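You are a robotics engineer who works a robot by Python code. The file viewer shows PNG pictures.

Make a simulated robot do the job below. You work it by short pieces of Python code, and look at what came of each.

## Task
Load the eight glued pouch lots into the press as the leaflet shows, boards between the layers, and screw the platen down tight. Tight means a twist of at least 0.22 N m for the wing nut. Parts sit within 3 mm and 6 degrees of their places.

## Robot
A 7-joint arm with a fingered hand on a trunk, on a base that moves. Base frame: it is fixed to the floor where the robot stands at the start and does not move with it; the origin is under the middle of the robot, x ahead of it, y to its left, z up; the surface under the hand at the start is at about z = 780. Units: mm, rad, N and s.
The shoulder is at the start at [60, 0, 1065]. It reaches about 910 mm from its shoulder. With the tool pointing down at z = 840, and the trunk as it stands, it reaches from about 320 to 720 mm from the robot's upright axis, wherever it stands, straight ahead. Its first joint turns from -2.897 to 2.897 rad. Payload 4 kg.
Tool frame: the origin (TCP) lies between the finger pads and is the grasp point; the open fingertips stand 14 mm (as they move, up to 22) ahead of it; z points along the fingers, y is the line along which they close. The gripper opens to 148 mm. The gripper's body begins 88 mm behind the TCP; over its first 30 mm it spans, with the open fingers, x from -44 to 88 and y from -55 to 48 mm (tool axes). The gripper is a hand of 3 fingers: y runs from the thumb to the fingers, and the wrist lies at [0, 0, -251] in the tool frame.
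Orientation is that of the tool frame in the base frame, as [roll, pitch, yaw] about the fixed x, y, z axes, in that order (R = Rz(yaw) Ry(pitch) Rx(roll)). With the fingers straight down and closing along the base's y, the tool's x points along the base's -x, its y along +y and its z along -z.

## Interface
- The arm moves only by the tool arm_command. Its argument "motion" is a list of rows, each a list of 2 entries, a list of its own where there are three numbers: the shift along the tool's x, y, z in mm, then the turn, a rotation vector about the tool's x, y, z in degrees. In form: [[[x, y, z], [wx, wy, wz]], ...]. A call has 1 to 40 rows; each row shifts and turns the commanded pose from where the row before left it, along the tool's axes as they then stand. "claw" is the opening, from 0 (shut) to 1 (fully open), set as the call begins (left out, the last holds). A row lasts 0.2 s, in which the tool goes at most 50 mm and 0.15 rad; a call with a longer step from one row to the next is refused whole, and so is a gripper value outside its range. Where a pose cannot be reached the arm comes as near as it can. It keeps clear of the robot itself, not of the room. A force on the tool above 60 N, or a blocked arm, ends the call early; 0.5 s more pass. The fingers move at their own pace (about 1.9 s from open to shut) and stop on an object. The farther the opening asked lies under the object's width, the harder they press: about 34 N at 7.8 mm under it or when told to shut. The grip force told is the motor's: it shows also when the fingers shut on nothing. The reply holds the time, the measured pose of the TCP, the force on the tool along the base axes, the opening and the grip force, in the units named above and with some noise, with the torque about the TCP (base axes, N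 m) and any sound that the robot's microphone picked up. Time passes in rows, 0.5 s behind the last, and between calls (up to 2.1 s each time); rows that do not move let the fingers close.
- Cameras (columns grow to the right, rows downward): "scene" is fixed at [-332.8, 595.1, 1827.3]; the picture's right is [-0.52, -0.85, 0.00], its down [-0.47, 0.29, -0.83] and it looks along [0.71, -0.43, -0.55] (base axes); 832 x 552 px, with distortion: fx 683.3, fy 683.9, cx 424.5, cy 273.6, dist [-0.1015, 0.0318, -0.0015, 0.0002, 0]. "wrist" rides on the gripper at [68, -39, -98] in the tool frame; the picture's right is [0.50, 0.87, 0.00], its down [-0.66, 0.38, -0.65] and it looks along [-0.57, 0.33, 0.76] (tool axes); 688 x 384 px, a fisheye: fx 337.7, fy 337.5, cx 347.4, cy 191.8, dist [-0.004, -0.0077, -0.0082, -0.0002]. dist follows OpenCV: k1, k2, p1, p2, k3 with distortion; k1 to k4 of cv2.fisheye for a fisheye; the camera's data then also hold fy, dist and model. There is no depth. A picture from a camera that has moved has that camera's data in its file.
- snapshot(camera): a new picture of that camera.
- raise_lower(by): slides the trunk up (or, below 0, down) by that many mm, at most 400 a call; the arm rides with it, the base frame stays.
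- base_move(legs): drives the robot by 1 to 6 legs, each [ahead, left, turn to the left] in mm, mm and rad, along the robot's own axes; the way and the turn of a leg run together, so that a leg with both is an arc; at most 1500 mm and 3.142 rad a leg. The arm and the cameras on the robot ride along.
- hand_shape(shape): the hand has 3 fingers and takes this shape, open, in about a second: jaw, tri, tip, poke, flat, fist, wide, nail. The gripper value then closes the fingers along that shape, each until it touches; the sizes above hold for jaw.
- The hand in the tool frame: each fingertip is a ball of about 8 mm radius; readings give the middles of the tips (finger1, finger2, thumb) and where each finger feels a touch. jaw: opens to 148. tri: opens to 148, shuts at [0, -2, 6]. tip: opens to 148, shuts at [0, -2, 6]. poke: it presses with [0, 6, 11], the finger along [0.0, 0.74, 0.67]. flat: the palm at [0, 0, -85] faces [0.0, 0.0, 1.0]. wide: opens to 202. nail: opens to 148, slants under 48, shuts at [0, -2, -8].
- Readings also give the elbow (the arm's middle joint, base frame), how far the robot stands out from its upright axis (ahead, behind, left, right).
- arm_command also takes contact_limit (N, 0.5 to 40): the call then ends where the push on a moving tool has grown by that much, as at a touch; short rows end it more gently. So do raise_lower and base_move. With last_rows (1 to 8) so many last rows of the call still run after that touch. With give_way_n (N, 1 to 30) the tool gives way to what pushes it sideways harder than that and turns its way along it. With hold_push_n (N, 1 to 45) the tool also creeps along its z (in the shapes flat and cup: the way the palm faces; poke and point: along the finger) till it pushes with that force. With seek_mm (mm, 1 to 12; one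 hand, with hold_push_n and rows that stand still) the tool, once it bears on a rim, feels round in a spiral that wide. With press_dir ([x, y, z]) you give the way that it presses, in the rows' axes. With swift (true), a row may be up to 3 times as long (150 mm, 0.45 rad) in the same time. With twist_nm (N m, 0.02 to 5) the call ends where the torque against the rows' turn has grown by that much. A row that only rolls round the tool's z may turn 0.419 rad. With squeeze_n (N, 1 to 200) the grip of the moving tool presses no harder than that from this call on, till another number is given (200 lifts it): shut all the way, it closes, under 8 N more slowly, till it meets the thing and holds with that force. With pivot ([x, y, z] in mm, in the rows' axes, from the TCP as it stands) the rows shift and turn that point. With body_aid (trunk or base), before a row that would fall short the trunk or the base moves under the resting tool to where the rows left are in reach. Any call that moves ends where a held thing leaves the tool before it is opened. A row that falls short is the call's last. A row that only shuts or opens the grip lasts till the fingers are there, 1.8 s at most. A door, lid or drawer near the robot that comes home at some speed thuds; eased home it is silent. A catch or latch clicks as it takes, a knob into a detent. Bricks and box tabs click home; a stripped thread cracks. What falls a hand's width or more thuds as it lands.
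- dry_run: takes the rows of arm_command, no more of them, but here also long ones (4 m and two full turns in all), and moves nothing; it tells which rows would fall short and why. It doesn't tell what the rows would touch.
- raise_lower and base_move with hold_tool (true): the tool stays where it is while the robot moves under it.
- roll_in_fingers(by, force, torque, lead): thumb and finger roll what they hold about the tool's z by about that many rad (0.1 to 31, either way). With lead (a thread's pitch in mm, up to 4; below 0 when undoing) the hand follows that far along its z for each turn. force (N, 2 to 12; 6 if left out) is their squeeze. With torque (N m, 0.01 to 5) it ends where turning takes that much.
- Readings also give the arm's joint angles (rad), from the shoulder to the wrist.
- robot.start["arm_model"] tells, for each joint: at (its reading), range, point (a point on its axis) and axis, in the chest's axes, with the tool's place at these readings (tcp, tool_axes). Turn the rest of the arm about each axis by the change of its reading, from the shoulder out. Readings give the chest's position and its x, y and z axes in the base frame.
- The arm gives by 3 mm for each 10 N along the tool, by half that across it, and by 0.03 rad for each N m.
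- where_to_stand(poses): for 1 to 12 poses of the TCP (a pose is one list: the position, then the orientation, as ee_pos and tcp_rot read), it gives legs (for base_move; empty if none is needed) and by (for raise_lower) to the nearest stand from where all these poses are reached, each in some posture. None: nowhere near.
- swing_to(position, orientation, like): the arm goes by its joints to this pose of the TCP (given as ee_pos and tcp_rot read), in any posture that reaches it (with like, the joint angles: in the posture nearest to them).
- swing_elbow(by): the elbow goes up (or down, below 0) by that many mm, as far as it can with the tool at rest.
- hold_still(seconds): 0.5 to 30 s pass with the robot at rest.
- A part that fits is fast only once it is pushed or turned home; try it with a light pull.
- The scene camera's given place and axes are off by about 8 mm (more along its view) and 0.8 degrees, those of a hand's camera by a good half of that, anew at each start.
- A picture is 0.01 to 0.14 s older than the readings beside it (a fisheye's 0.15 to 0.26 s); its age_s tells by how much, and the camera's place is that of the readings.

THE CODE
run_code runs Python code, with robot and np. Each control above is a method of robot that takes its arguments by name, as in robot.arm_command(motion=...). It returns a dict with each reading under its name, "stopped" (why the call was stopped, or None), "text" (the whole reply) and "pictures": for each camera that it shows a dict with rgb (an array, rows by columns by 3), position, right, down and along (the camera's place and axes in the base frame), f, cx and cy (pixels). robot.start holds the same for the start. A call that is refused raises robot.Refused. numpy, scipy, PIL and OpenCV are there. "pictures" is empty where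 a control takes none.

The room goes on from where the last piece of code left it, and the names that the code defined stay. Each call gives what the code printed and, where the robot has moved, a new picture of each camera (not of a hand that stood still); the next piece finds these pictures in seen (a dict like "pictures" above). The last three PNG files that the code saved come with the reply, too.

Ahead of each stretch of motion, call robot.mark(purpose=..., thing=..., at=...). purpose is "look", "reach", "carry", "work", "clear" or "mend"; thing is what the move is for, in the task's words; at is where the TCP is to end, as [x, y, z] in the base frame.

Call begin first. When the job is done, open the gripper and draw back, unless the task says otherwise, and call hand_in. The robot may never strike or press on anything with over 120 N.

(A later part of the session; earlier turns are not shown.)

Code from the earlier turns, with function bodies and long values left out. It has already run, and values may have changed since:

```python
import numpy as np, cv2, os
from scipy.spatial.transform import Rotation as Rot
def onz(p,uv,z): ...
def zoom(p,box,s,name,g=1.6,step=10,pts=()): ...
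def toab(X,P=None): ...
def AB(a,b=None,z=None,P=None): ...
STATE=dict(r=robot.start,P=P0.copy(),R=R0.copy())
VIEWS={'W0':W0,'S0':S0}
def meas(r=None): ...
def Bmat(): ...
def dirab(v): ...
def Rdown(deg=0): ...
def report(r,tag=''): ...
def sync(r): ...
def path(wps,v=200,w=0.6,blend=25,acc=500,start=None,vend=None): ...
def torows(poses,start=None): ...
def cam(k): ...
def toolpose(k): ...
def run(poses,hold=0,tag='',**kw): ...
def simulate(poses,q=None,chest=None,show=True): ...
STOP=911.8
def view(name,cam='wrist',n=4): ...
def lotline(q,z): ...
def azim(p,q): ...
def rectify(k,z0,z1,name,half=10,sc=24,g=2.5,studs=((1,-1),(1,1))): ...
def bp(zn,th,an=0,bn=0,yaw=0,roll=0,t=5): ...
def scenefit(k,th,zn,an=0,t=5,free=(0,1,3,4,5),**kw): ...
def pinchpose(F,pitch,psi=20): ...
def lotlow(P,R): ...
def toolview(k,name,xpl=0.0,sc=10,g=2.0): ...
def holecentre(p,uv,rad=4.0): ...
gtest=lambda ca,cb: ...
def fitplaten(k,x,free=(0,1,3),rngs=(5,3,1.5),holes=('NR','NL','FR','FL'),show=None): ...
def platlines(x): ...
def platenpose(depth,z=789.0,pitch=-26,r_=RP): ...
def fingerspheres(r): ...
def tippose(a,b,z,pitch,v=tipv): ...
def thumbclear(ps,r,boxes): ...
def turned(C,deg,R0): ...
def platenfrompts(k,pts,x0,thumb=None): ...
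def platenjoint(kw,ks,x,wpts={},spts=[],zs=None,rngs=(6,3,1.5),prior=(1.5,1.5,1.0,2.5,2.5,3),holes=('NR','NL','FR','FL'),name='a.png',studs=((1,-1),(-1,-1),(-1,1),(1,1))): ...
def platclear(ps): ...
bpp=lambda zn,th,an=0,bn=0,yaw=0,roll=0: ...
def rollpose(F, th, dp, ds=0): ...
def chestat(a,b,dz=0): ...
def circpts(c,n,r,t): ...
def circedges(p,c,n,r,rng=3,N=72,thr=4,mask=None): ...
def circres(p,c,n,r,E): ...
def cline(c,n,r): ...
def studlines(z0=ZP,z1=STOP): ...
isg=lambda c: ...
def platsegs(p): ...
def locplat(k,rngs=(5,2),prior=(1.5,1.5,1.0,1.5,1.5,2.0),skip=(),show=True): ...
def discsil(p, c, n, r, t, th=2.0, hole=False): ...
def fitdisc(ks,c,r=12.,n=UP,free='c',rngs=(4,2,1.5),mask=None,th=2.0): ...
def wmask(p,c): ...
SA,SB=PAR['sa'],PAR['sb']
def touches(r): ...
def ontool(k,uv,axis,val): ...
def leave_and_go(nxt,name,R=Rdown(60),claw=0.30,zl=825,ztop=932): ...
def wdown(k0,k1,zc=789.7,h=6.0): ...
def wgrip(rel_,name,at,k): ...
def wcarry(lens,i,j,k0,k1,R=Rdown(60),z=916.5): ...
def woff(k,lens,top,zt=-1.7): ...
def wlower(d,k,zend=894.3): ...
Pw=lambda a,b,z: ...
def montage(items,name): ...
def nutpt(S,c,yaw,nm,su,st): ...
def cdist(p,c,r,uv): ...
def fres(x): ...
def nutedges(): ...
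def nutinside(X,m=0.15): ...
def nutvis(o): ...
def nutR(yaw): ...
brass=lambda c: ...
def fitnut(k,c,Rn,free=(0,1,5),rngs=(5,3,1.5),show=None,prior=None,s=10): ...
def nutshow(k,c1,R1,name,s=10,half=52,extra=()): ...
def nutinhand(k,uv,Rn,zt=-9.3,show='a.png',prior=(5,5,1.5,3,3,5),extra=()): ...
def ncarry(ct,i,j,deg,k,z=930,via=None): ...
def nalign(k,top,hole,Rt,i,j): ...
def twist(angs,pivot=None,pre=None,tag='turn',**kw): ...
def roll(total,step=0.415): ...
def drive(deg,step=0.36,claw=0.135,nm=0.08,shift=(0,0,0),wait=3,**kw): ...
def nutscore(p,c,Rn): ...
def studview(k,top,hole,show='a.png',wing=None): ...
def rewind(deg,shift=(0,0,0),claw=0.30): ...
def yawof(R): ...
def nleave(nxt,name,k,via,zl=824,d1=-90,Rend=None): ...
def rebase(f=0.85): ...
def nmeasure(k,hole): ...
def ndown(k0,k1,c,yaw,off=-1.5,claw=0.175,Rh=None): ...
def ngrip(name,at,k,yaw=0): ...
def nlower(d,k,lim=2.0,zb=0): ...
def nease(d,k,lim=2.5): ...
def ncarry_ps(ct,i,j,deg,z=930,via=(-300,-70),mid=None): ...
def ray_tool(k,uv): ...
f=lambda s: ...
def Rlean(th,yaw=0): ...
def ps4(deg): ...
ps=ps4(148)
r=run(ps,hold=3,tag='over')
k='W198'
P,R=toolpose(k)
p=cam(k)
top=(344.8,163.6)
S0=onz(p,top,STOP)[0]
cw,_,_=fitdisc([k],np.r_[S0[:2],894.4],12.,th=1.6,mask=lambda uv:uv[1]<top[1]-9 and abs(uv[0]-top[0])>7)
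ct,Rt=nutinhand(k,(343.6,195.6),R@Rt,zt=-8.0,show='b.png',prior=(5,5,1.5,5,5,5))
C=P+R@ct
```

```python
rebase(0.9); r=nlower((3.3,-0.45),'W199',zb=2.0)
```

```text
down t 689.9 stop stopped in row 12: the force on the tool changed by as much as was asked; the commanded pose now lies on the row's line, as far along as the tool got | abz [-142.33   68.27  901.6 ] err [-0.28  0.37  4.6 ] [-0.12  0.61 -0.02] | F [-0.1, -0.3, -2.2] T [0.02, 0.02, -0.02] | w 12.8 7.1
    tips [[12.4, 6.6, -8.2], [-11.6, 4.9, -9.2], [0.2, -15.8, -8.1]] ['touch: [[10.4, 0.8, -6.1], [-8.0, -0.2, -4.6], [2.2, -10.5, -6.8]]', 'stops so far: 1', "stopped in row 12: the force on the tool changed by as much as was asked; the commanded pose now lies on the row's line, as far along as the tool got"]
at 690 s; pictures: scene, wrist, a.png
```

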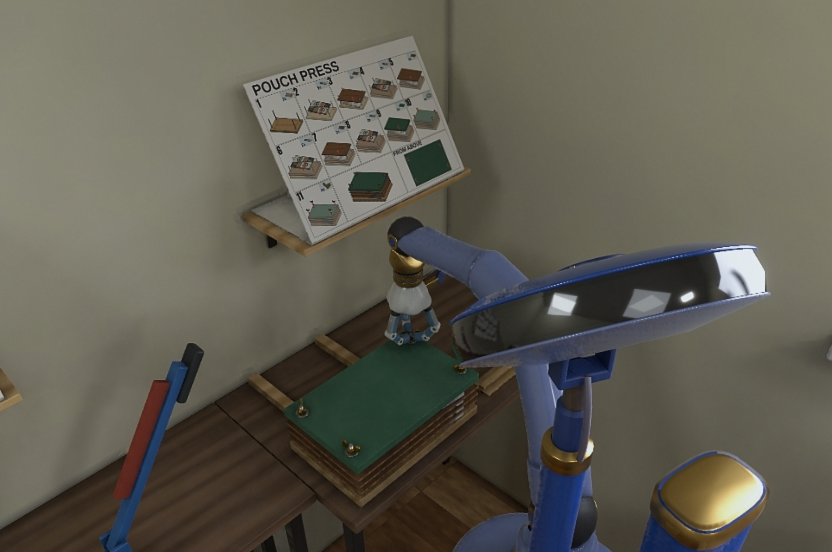

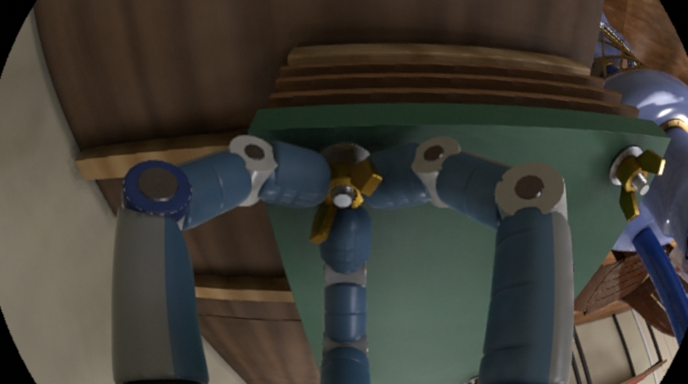

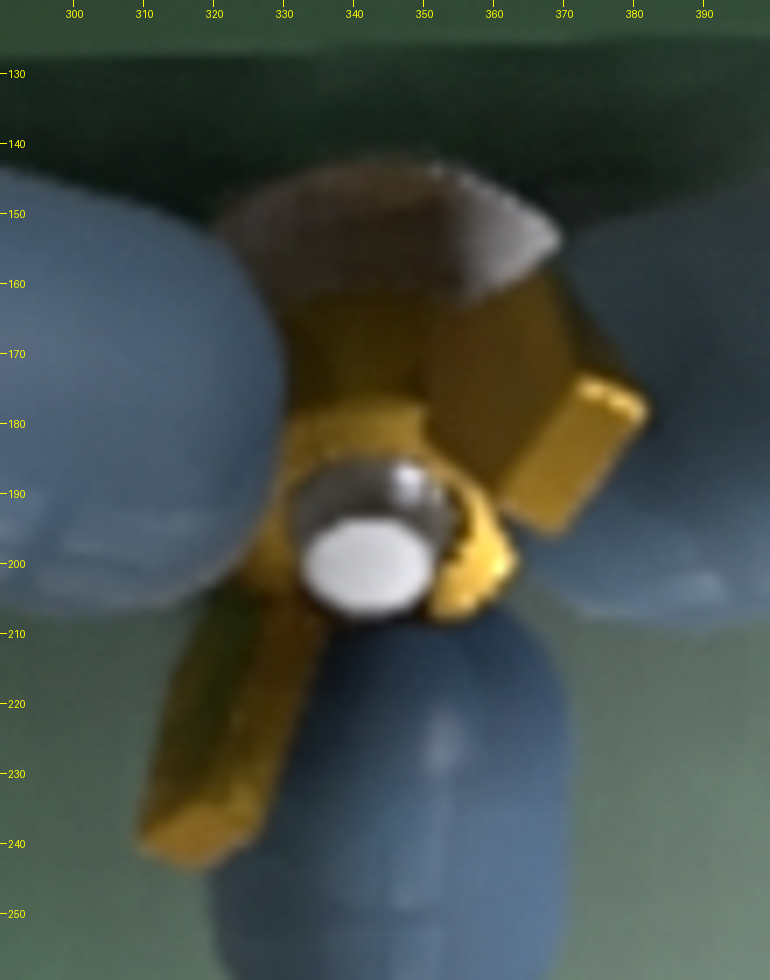

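```python
robot.mark(purpose='work',thing='wing nut 4',at=[float(v) for v in AB(-144,69,896)])
r=twist(roll(5.5,0.33),pivot=(-0.7,-1.1),hold_push_n=1.5,twist_nm=0.15); print(r['joint angles'],r['elbow'])
view('W200'); zoom(cam('W200'),(290,120,400,260),7,'a.png',g=1.6)
```

```text
turn t 694.0 stop None | abz [-145.37   69.51  899.4 ] err [0. 0. 0.] [0. 0. 0.] | F [1.9, -7.3, 0.5] T [0.02, 0.03, 0.05] | w 13.7 6.7
    turned 5.205 q7 2.496 tips [[11.5, 6.5, -8.7], [-9.6, 9.2, -9.5], [-0.5, -13.2, -9.7]] ['touch: [[7.0, 4.3, -8.8], [-8.0, 2.8, -5.0], [-0.3, -9.1, -6.9]]', 'stops so far: 1']
[-0.33, 0.469, -0.51, 1.285, 0.218, 1.445, 2.496] [334.4, 82.3, 1154.0]
at 694 s; pictures: scene, wrist, a.png
```

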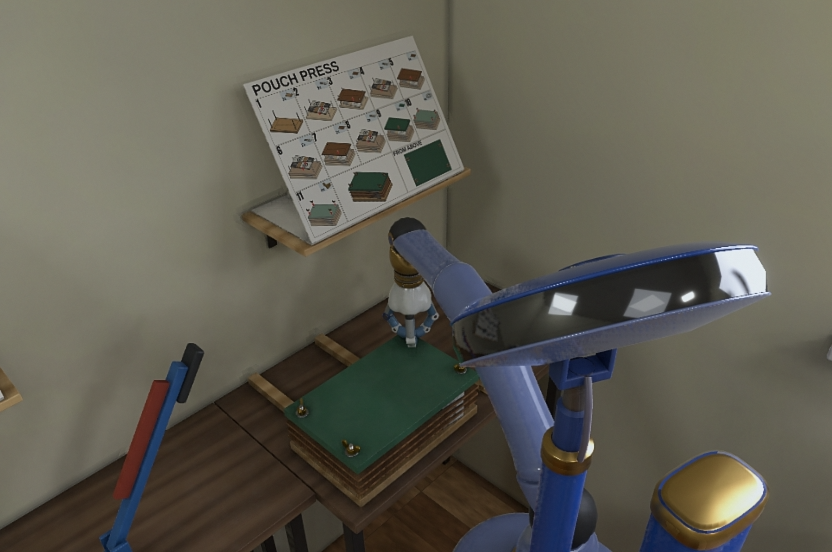

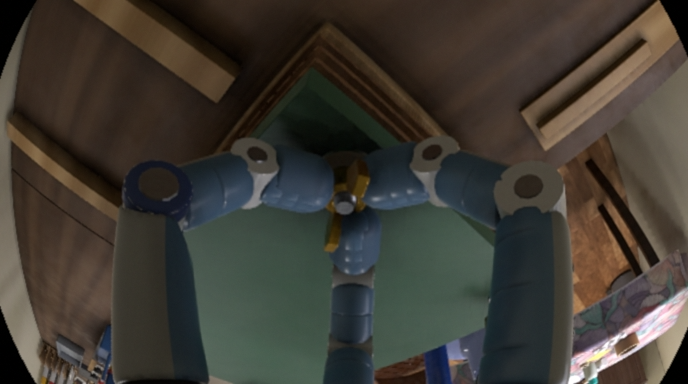

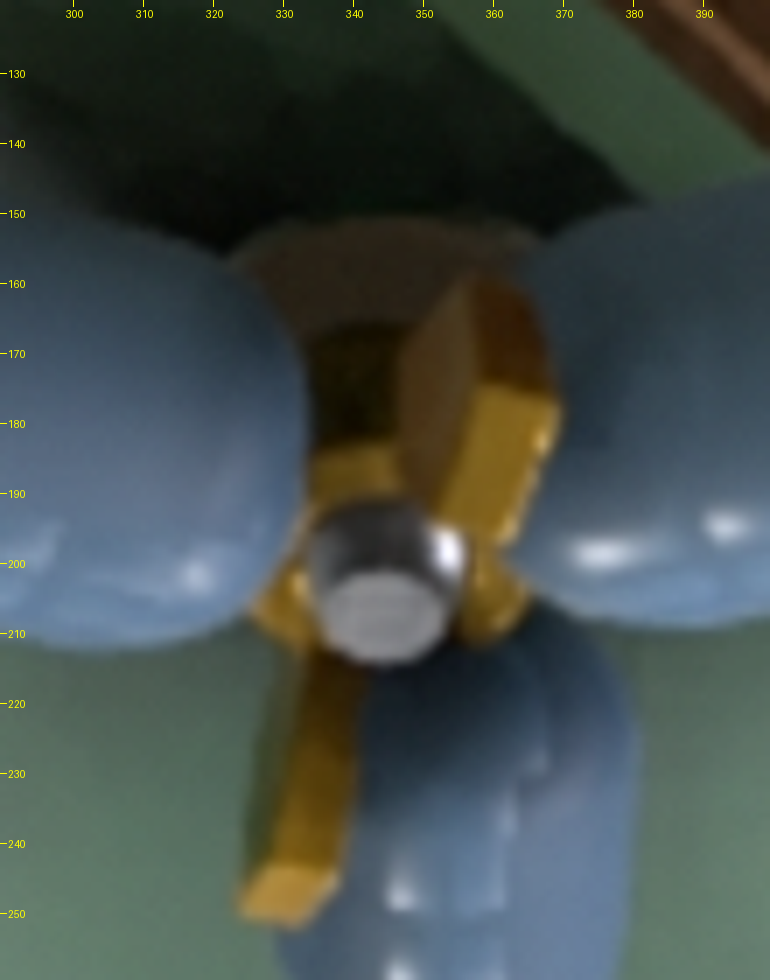

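```python
r=rewind(309,shift=(-1.2,0,-1.5)); print(r['joint angles'])
view('W201'); zoom(cam('W201'),(290,120,400,260),7,'b.png',g=1.6)
```

```text
rewind t 700.0 stop None | abz [-145.44   68.24  897.2 ] err [0. 0. 0.] [0. 0. 0.] | F [-0.5, 0.0, 0.9] T [0.0, 0.0, 0.0] | w 43.6 0.1
    q7 -2.609 [[26.0, 14.2, -9.2], [-27.4, 15.2, -8.1], [0.3, -30.3, -9.0]] [None, None, None]
[0.309, 0.464, 0.457, 1.286, -0.202, 1.443, -2.609]
at 700 s; pictures: scene, wrist, b.png
```

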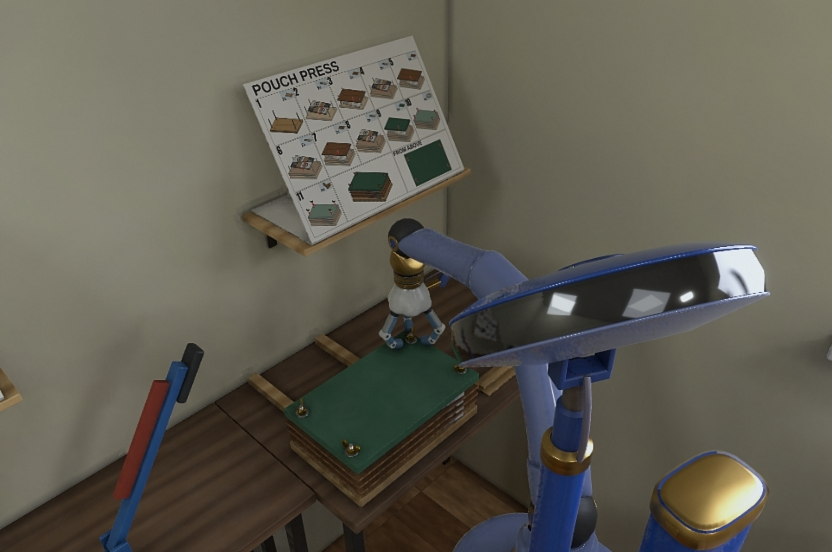

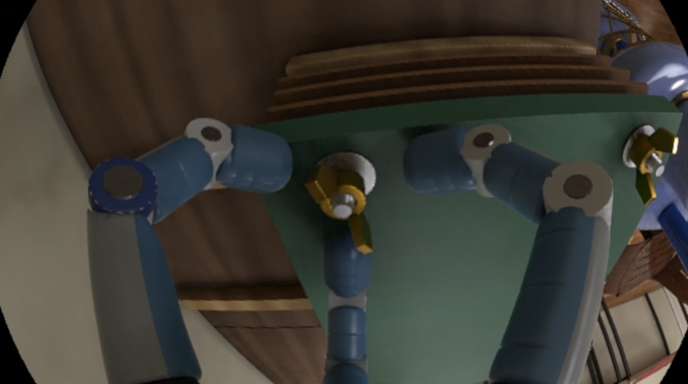

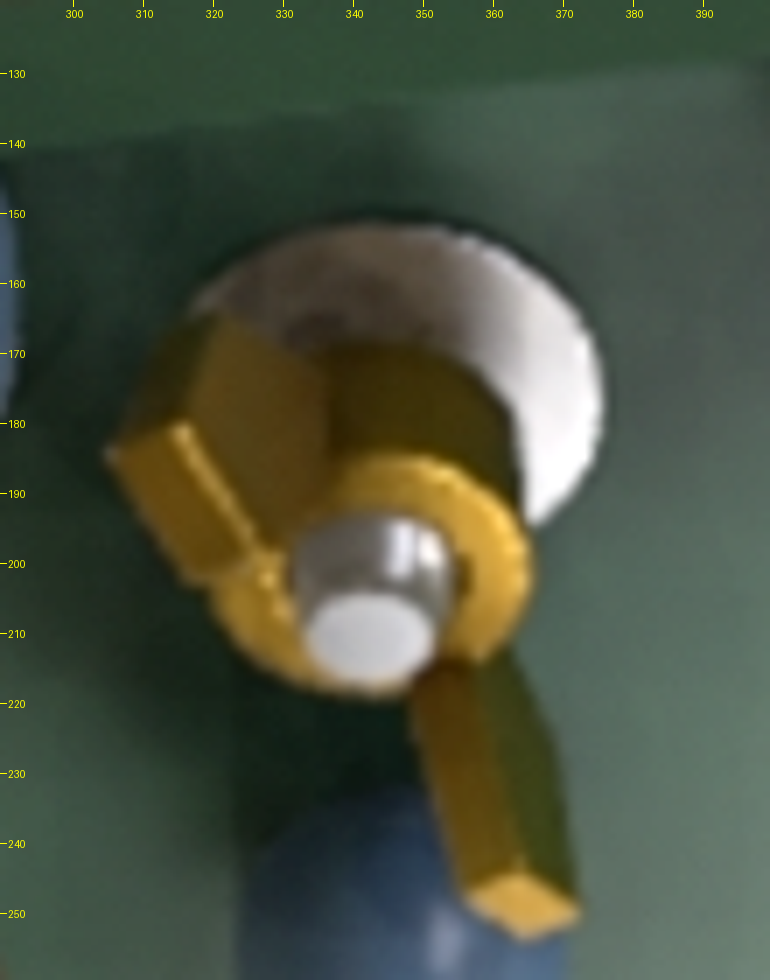

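```python
d_,wd=studview('W201',(342.2,210.7),(342.7,201.3),'b.png',wing=120)
r=drive(305,step=0.36,claw=0.0,squeeze_n=6,wait=4,nm=0.11,shift=(-0.3,0.6,0))
view('W202'); zoom(cam('W202'),(290,120,400,260),7,'a.png',g=1.6)
```

```text
nut [-145.39   69.23  896.76] yaw 112.0 tilt a,b [0. 0.] n 163 res 0.5
W201 stud-tool ab [0.05 1.28] stud out of nut 4.0 gap 3.3 wing dir in tool 120.1
drive t 705.7 stop None | abz [-144.69   70.42  897.2 ] err [0. 0. 0.] [0. 0. 0.] | F [-1.4, 0.8, -0.5] T [0.01, -0.01, 0.06] | w 16.2 5.0
    turned 289 q7 2.429 [[12.3, 8.5, -8.2], [-12.3, 7.2, -10.1], [0.2, -16.9, -9.1]] [[7.5, 2.4, -8.0], [-5.6, 7.1, -10.0], [4.2, -13.7, -8.1]] []
at 706 s; pictures: scene, wrist, b.png, a.png
```

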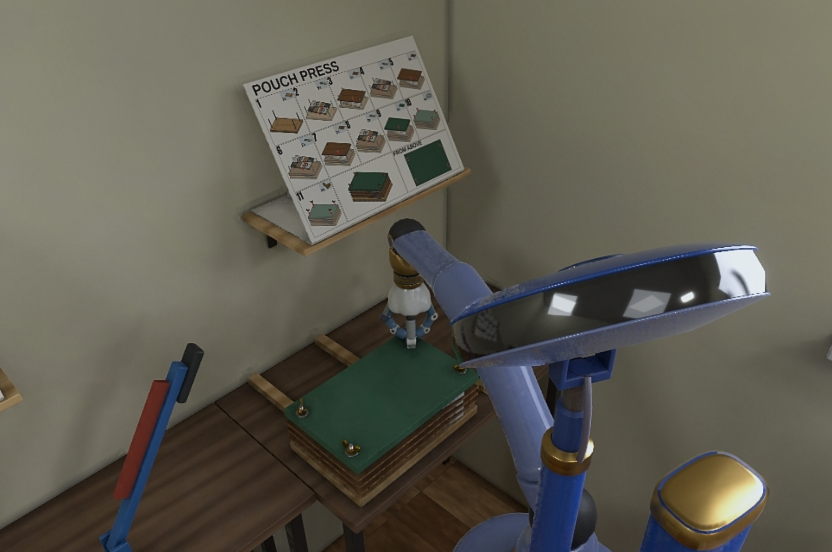

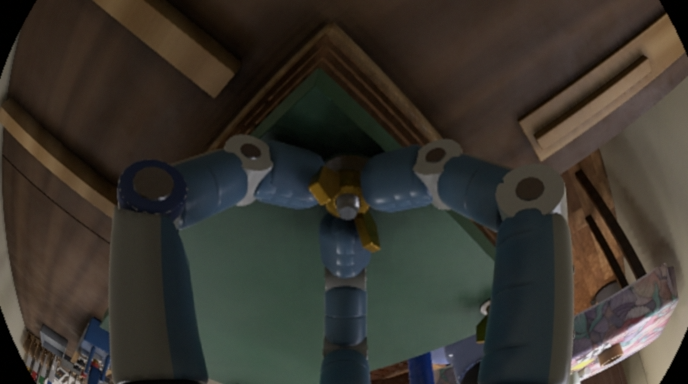

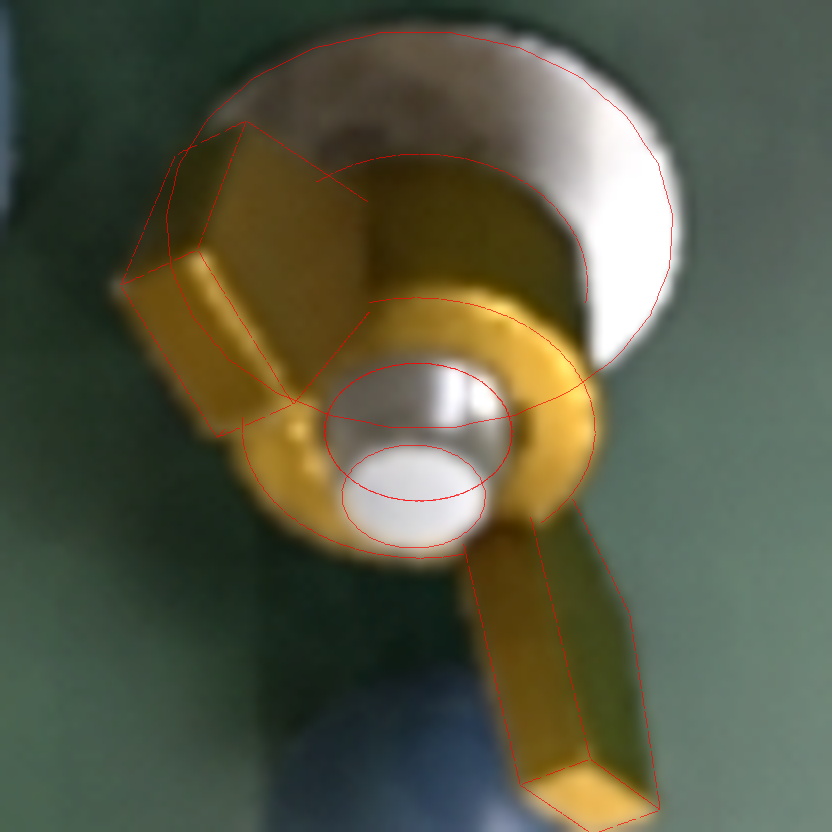

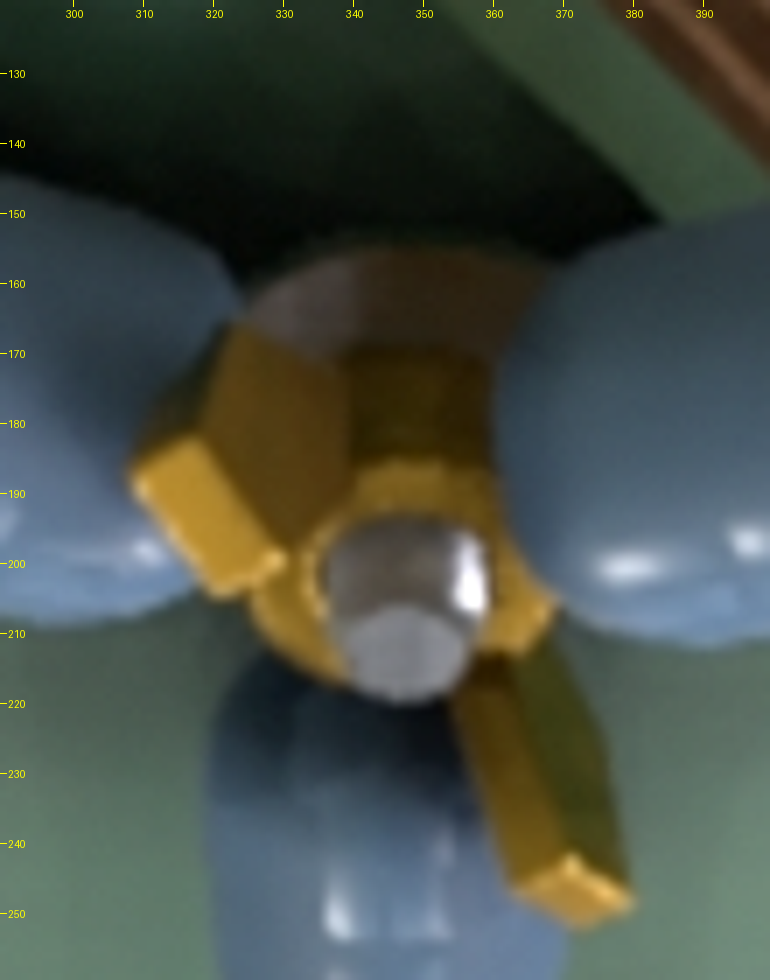

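```python
r=rewind(305,shift=(0,0,0))
view('W203'); zoom(cam('W203'),(290,120,400,260),7,'b.png',g=1.6)
r=drive(310,step=0.36,claw=0.0,squeeze_n=7,wait=4,nm=0.11,shift=(0,0,-0.4))
view('W204'); zoom(cam('W204'),(290,120,400,260),7,'a.png',g=1.6)
```

```text
rewind t 710.1 stop None | abz [-144.76   70.3   897.4 ] err [0. 0. 0.] [0. 0. 0.] | F [0.0, -0.2, -0.5] T [0.02, -0.01, 0.03] | w 46.2 0.1
    q7 -2.606 [[25.8, 15.0, -8.2], [-25.9, 14.6, -7.8], [-0.3, -30.0, -7.4]] [None, None, None]
drive t 715.6 stop None | abz [-145.66   69.43  895.5 ] err [0. 0. 0.] [0. 0. 0.] | F [-0.6, -2.8, -0.7] T [0.05, -0.01, 0.03] | w 15.1 7.3
    turned 294 q7 2.522 [[12.5, 6.0, -9.0], [-11.8, 7.0, -8.8], [0.1, -14.5, -9.8]] [[7.9, 9.0, -9.8], [-7.5, 4.7, -9.6], [-5.5, -11.3, -8.6]] []
at 716 s; pictures: scene, wrist, b.png, a.png
```

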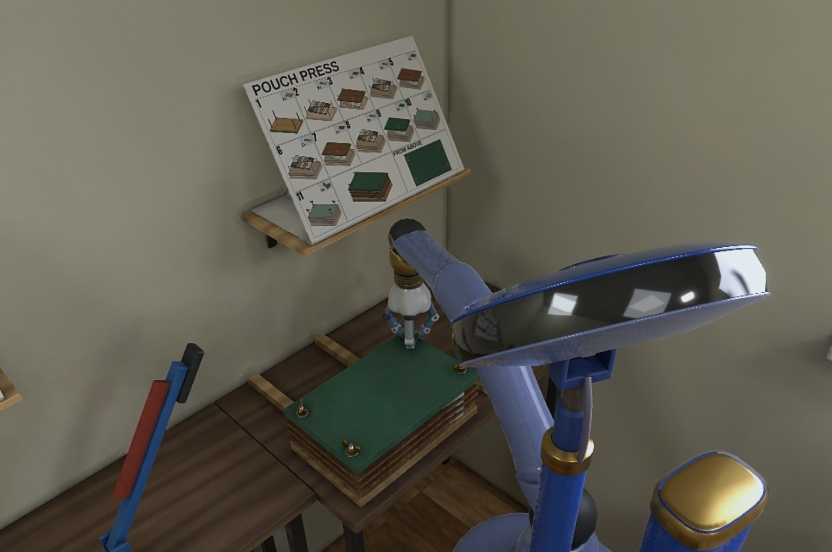

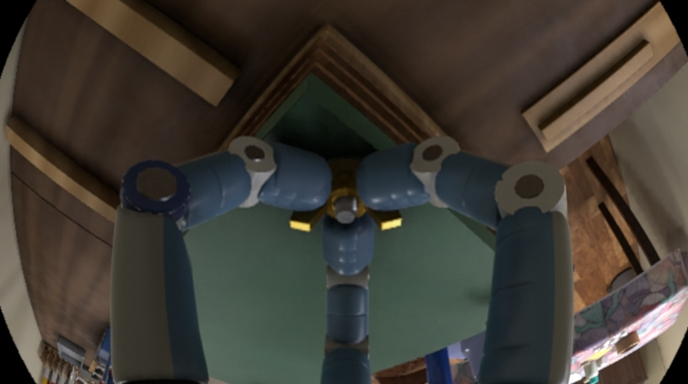

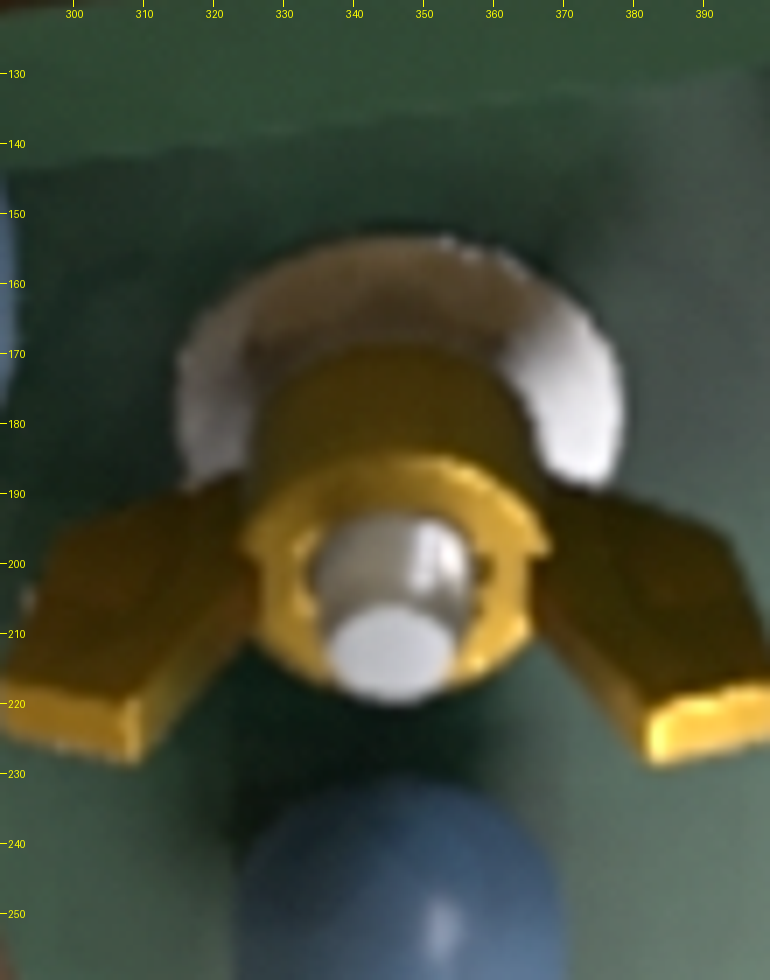

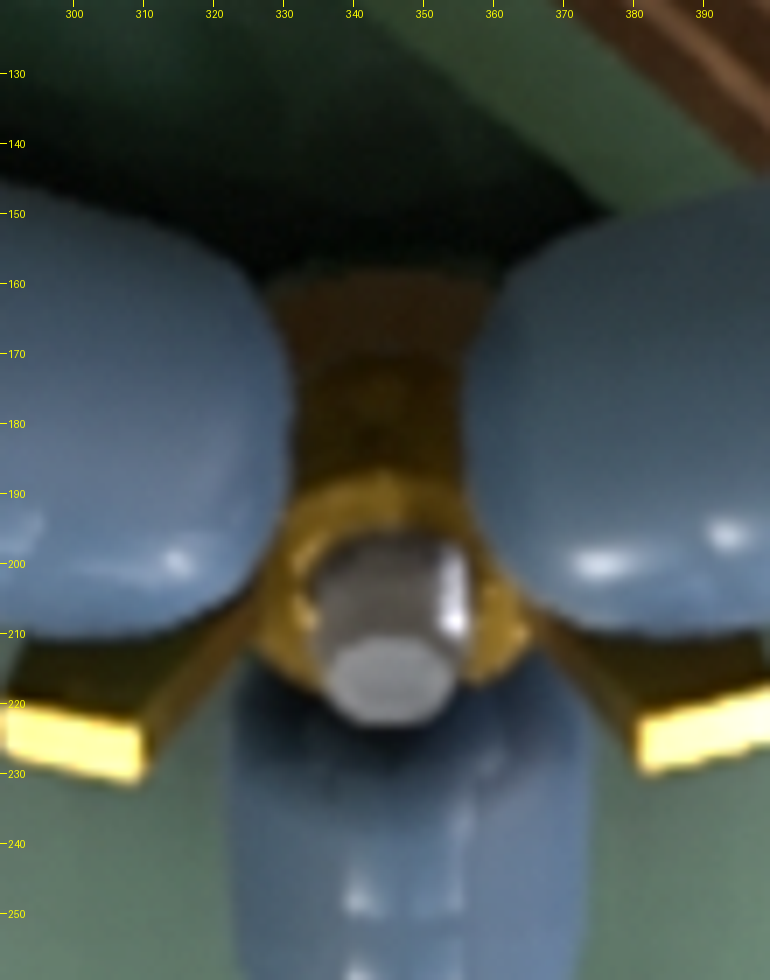

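```python
print(STATE['r']['text']); print(sorted(VIEWS.keys(),key=lambda s:(s[0],int(''.join(c for c in s if c.isdigit()) or 0)))[-4:])
view('W205'); print(VIEWS['W205']['state']['clock'],toab(np.array(VIEWS['W205']['state']['ee_pos'])),VIEWS['W205']['state']['joint angles'])
d_,wd=studview('W205',(345.2,217),(345.2,204),'a.png',wing=58)
```

```text
clock: 715.6
ee_pos: [654.4, 39.8, 895.5]
tcp_rot: [3.135, -0.004, -1.102]
wrist_force: [-0.6, -2.8, -0.7]
wrist_torque: [0.05, -0.01, 0.03]
width: 15.1
gripper_force: 7.3
shape: nail
fingertips: [[12.5, 6.0, -9.0], [-11.8, 7.0, -8.8], [0.1, -14.5, -9.8]]
touch: [[7.9, 9.0, -9.8], [-7.5, 4.7, -9.6], [-5.5, -11.3, -8.6]]
joint angles: [-0.318, 0.473, -0.494, 1.286, 0.213, 1.44, 2.522]
elbow: [333.7, 78.5, 1155.3]
joints allow a turn about the tool's z of: [0.524, -5.934]
trunk travel left (down, up): [-305.0, 285.0]
robot x, y, heading: [94.1, 40.2, 0.005]
stands out: [653.0, 350.0, 321.0, 325.0]
chest position: [95.7, 39.5, 869.5]
chest axes: [[1.0, 0.007, -0.0003], [-0.007, 1.0, 0.0002], [0.0003, -0.0002, 1.0]]
stops so far: 1
['W201', 'W202', 'W203', 'W204']
715.6 [-145.66   69.43  895.5 ] [-0.318, 0.473, -0.494, 1.286, 0.213, 1.44, 2.522]
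nut [-143.98   69.38  895.43] yaw -136.9 tilt a,b [0. 0.] n 103 res 0.31
W205 stud-tool ab [ 1.58 -1.12] stud out of nut 6.3 gap 1.0 wing dir in tool 58.2
at 716 s; pictures: a.png
```

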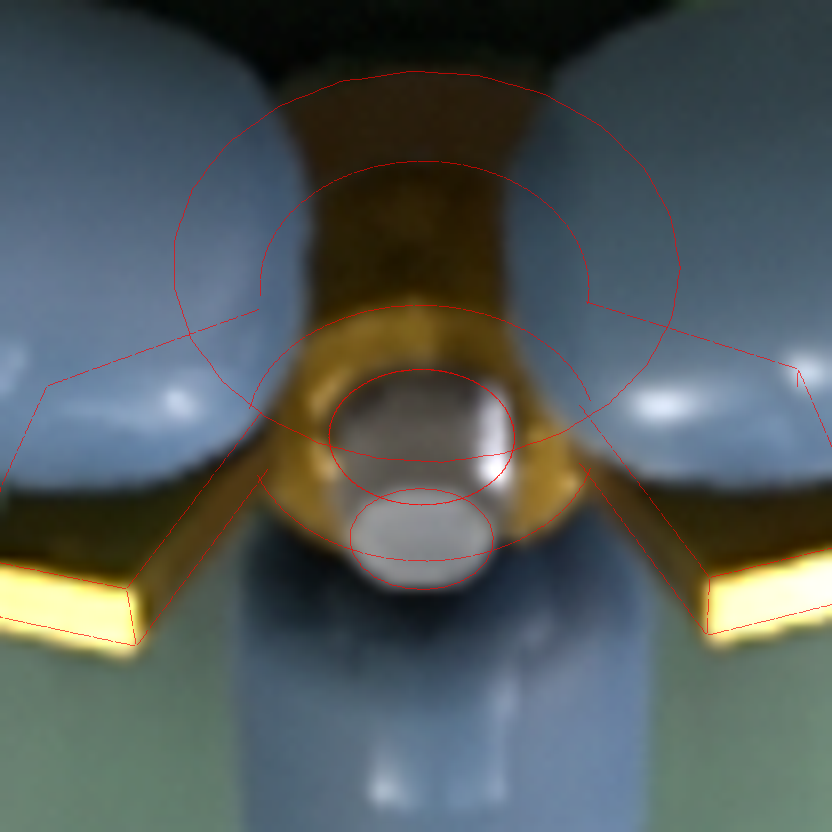

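```python
robot.mark(purpose='work',thing='wing nut 4',at=[float(v) for v in AB(-145,69.5,896)])
r=rewind(302,shift=(0,0,0.8))
view('W206'); zoom(cam('W206'),(290,120,400,260),7,'b.png',g=1.6)
r=drive(310,step=0.3,claw=0.0,squeeze_n=7,wait=4,nm=0.11,shift=(0,0,-0.3))
view('W207'); zoom(cam('W207'),(290,120,400,260),7,'a.png',g=1.6)
```

```text
rewind t 720.3 stop None | abz [-144.71   70.11  897.6 ] err [0. 0. 0.] [0. 0. 0.] | F [-0.2, -0.4, -0.5] T [0.01, 0.0, 0.0] | w 47.3 0.1
    q7 -2.47 [[27.0, 14.5, -9.2], [-26.3, 14.5, -8.6], [0.0, -30.9, -7.9]] [None, None, None]
drive t 726.7 stop None | abz [-147.57   68.07  897.4 ] err [0. 0. 0.] [0. 0. 0.] | F [-3.6, -4.2, 0.2] T [0.03, -0.05, 0.05] | w 11.9 7.0
    turned 293 q7 2.649 [[10.2, 7.1, -7.9], [-11.6, 6.8, -8.3], [-0.2, -14.6, -8.9]] [[5.4, 4.3, -8.2], [-9.6, 2.2, -5.9], [-2.7, -9.6, -8.4]] []
at 727 s; pictures: scene, wrist, b.png, a.png
```

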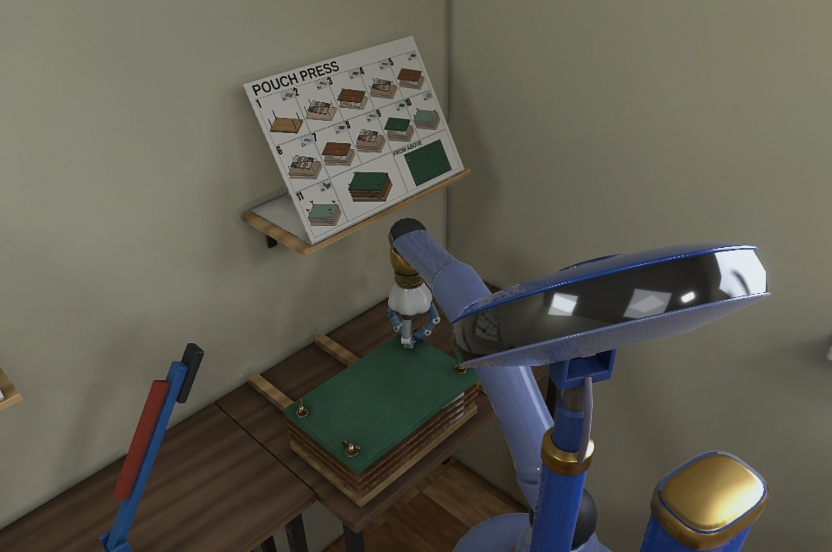

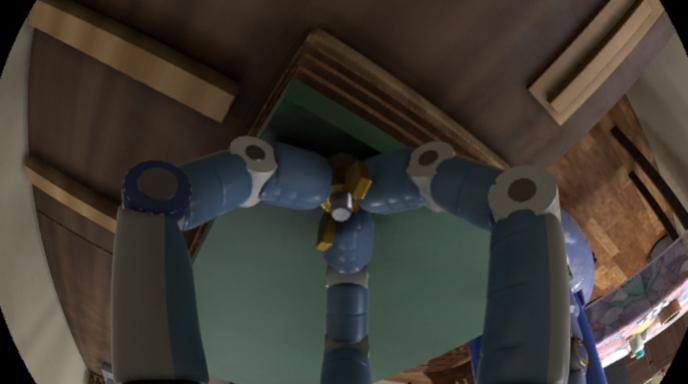

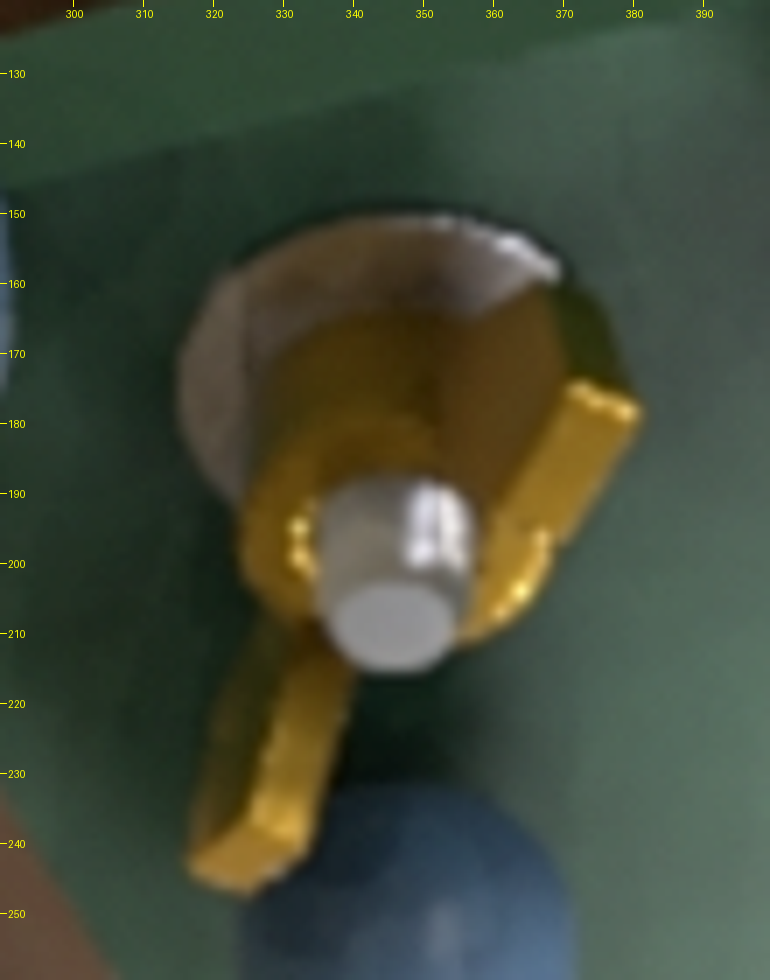

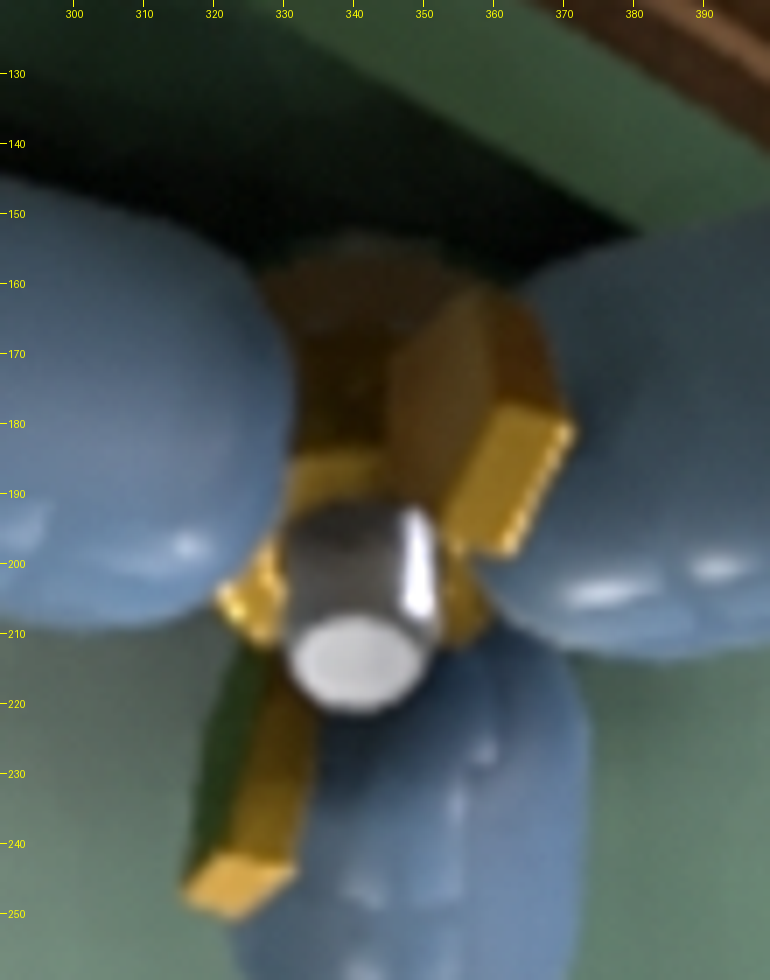

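```python
r=rewind(304,shift=(0,0,0))
view('W208'); zoom(cam('W208'),(290,120,400,260),7,'b.png',g=1.6)
r=drive(305,step=0.2,claw=0.0,squeeze_n=8,wait=4,nm=0.11,shift=(0,0,-0.6))
view('W209'); zoom(cam('W209'),(290,120,400,260),7,'a.png',g=1.6)
```

```text
rewind t 732.6 stop None | abz [-144.52   69.43  897.  ] err [0. 0. 0.] [0. 0. 0.] | F [0.4, 0.1, -0.3] T [-0.01, 0.0, 0.01] | w 46.9 0.0
    q7 -2.37 [[26.1, 14.9, -8.4], [-25.3, 13.9, -8.0], [0.9, -30.1, -8.2]] [None, None, None]
drive t 741.3 stop stopped in row 32: the torque grew by the amount asked; the commanded pose is now the measured one | abz [-142.63   68.6   895.8 ] err [0. 0. 0.] [0. 0. 0.] | F [-1.9, 0.7, 0.2] T [-0.06, -0.04, 0.1] | w 12.0 8.0
    turned 288 q7 2.663 [[12.8, 6.9, -7.9], [-10.4, 3.9, -7.6], [-0.5, -15.5, -9.0]] [[8.0, 1.6, -5.7], [-5.5, 2.2, -7.1], [5.1, -12.9, -7.3]] []
at 741 s; pictures: scene, wrist, b.png, a.png
```

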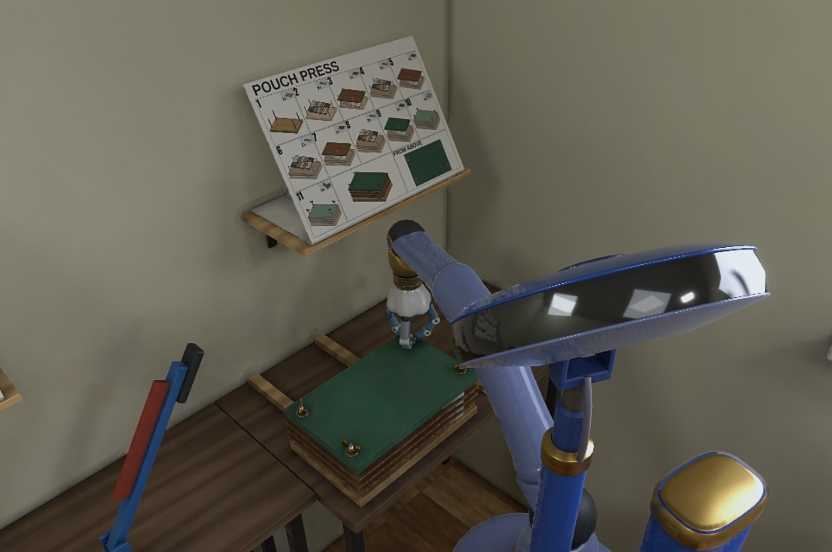

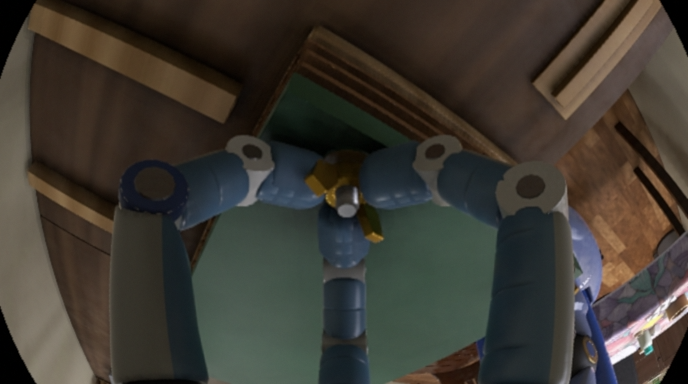

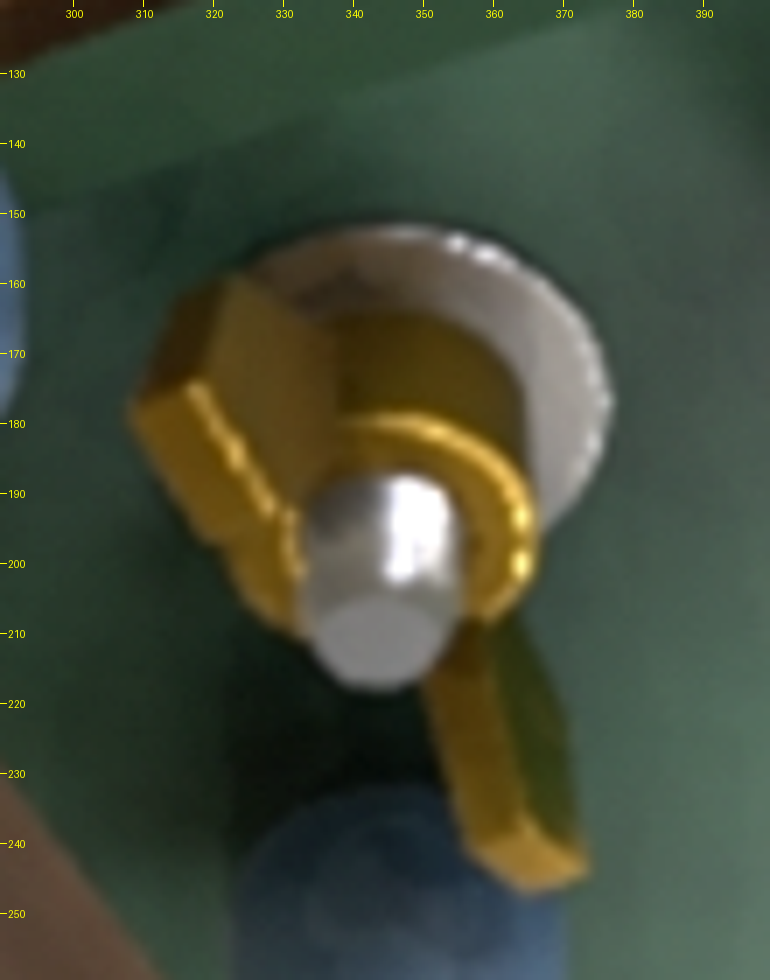

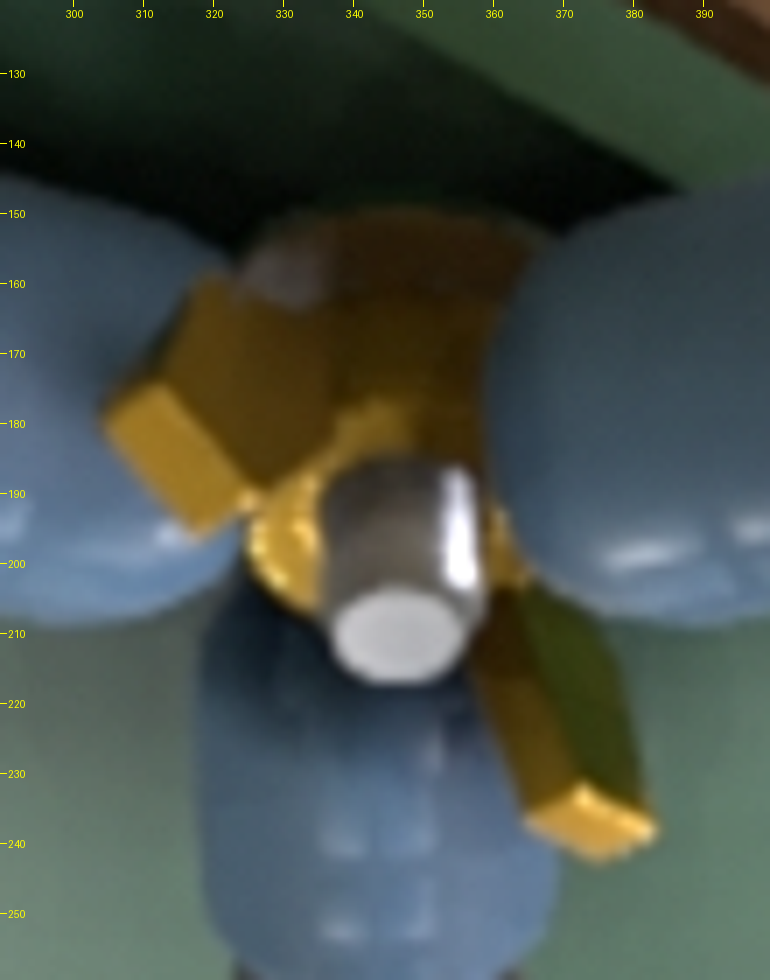

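```python
d_,wd=studview('W208',(343.6,211.6),(343.8,196.3),'b.png',wing=120)
d_,wd=studview('W209',(346.3,210.5),(346.3,193.3),'a.png',wing=113)
print(VIEWS['W209']['state']['wrist_torque'])
T=[robot.snapshot(camera='scene') for _ in range(6)]
print([t.get('wrist_torque') for t in T],[t.get('clock') for t in T])
```

```text
nut [-144.45   69.77  893.65] yaw 97.6 tilt a,b [0. 0.] n 158 res 0.48
W208 stud-tool ab [0.19 0.86] stud out of nut 7.25 gap 0.05 wing dir in tool 120.5
nut [-146.18   68.94  892.49] yaw 162.0 tilt a,b [0. 0.] n 121 res 0.45
W209 stud-tool ab [-1.34  0.72] stud out of nut 8.45 gap -1.15 wing dir in tool 111.4
[-0.06, -0.04, 0.1]
[None, None, None, None, None, None] [None, None, None, None, None, None]
at 741 s; pictures: b.png, a.png
```

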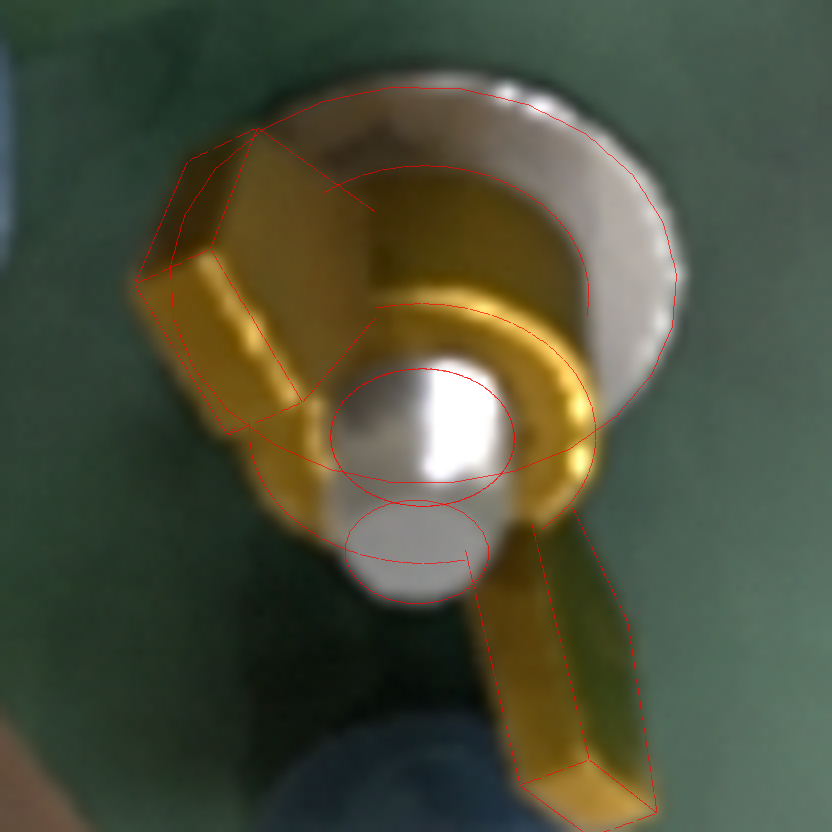

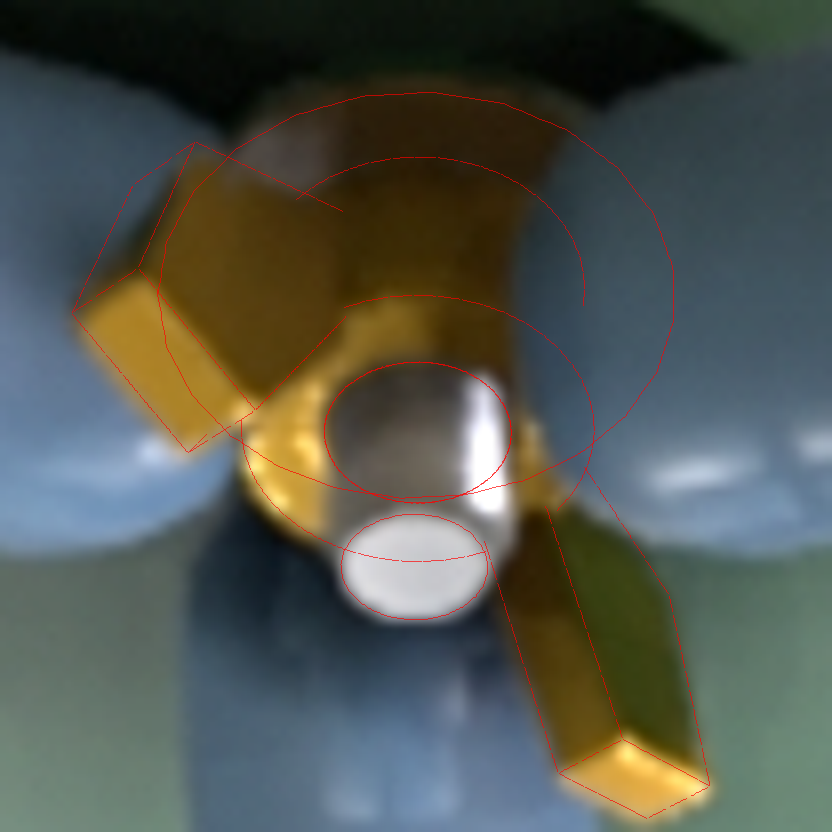

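```python
r=rewind(189,shift=(-0.8,0.4,0))
view('W210'); zoom(cam('W210'),(290,120,400,260),7,'b.png',g=1.6)
def tighten(total,step=0.055,nm=0.28,sq=25,wait=4,shift=(0,0,0),claw=0.0):
    v=[float(x) for x in (dirab(shift)@STATE['R'])/max(wait,1)]; n=min(40-wait,int(np.ceil(total/step))); R0=meas()[1]
    rows=[[v,[0,0,0]]]*wait+[[[0,0,0],[0,0,float(np.degrees(step))]]]*n
    r=robot.arm_command(motion=rows,claw=claw,squeeze_n=sq,twist_nm=nm); sync(r); report(r,'tighten')
    print('    hand turned',round(np.degrees(Rot.from_matrix(R0.T@meas()[1]).as_rotvec()[2]),1),'q7',r['joint angles'][6],r['fingertips'],touches(r),[l for l in r['text'].split('\n') if l.split(':')[0] not in robot.start and not l.startswith(('joints allow','touch','stopped'))]); return r
```

```text
rewind t 745.3 stop None | abz [-144.64   68.36  896.  ] err [0. 0. 0.] [0. 0. 0.] | F [0.9, 0.3, 0.6] T [0.02, -0.05, -0.04] | w 46.3 0.1
    q7 -0.459 [[26.3, 15.0, -8.3], [-25.8, 15.2, -8.0], [0.0, -29.7, -7.1]] [None, None, None]
at 745 s; pictures: scene, wrist, b.png
```

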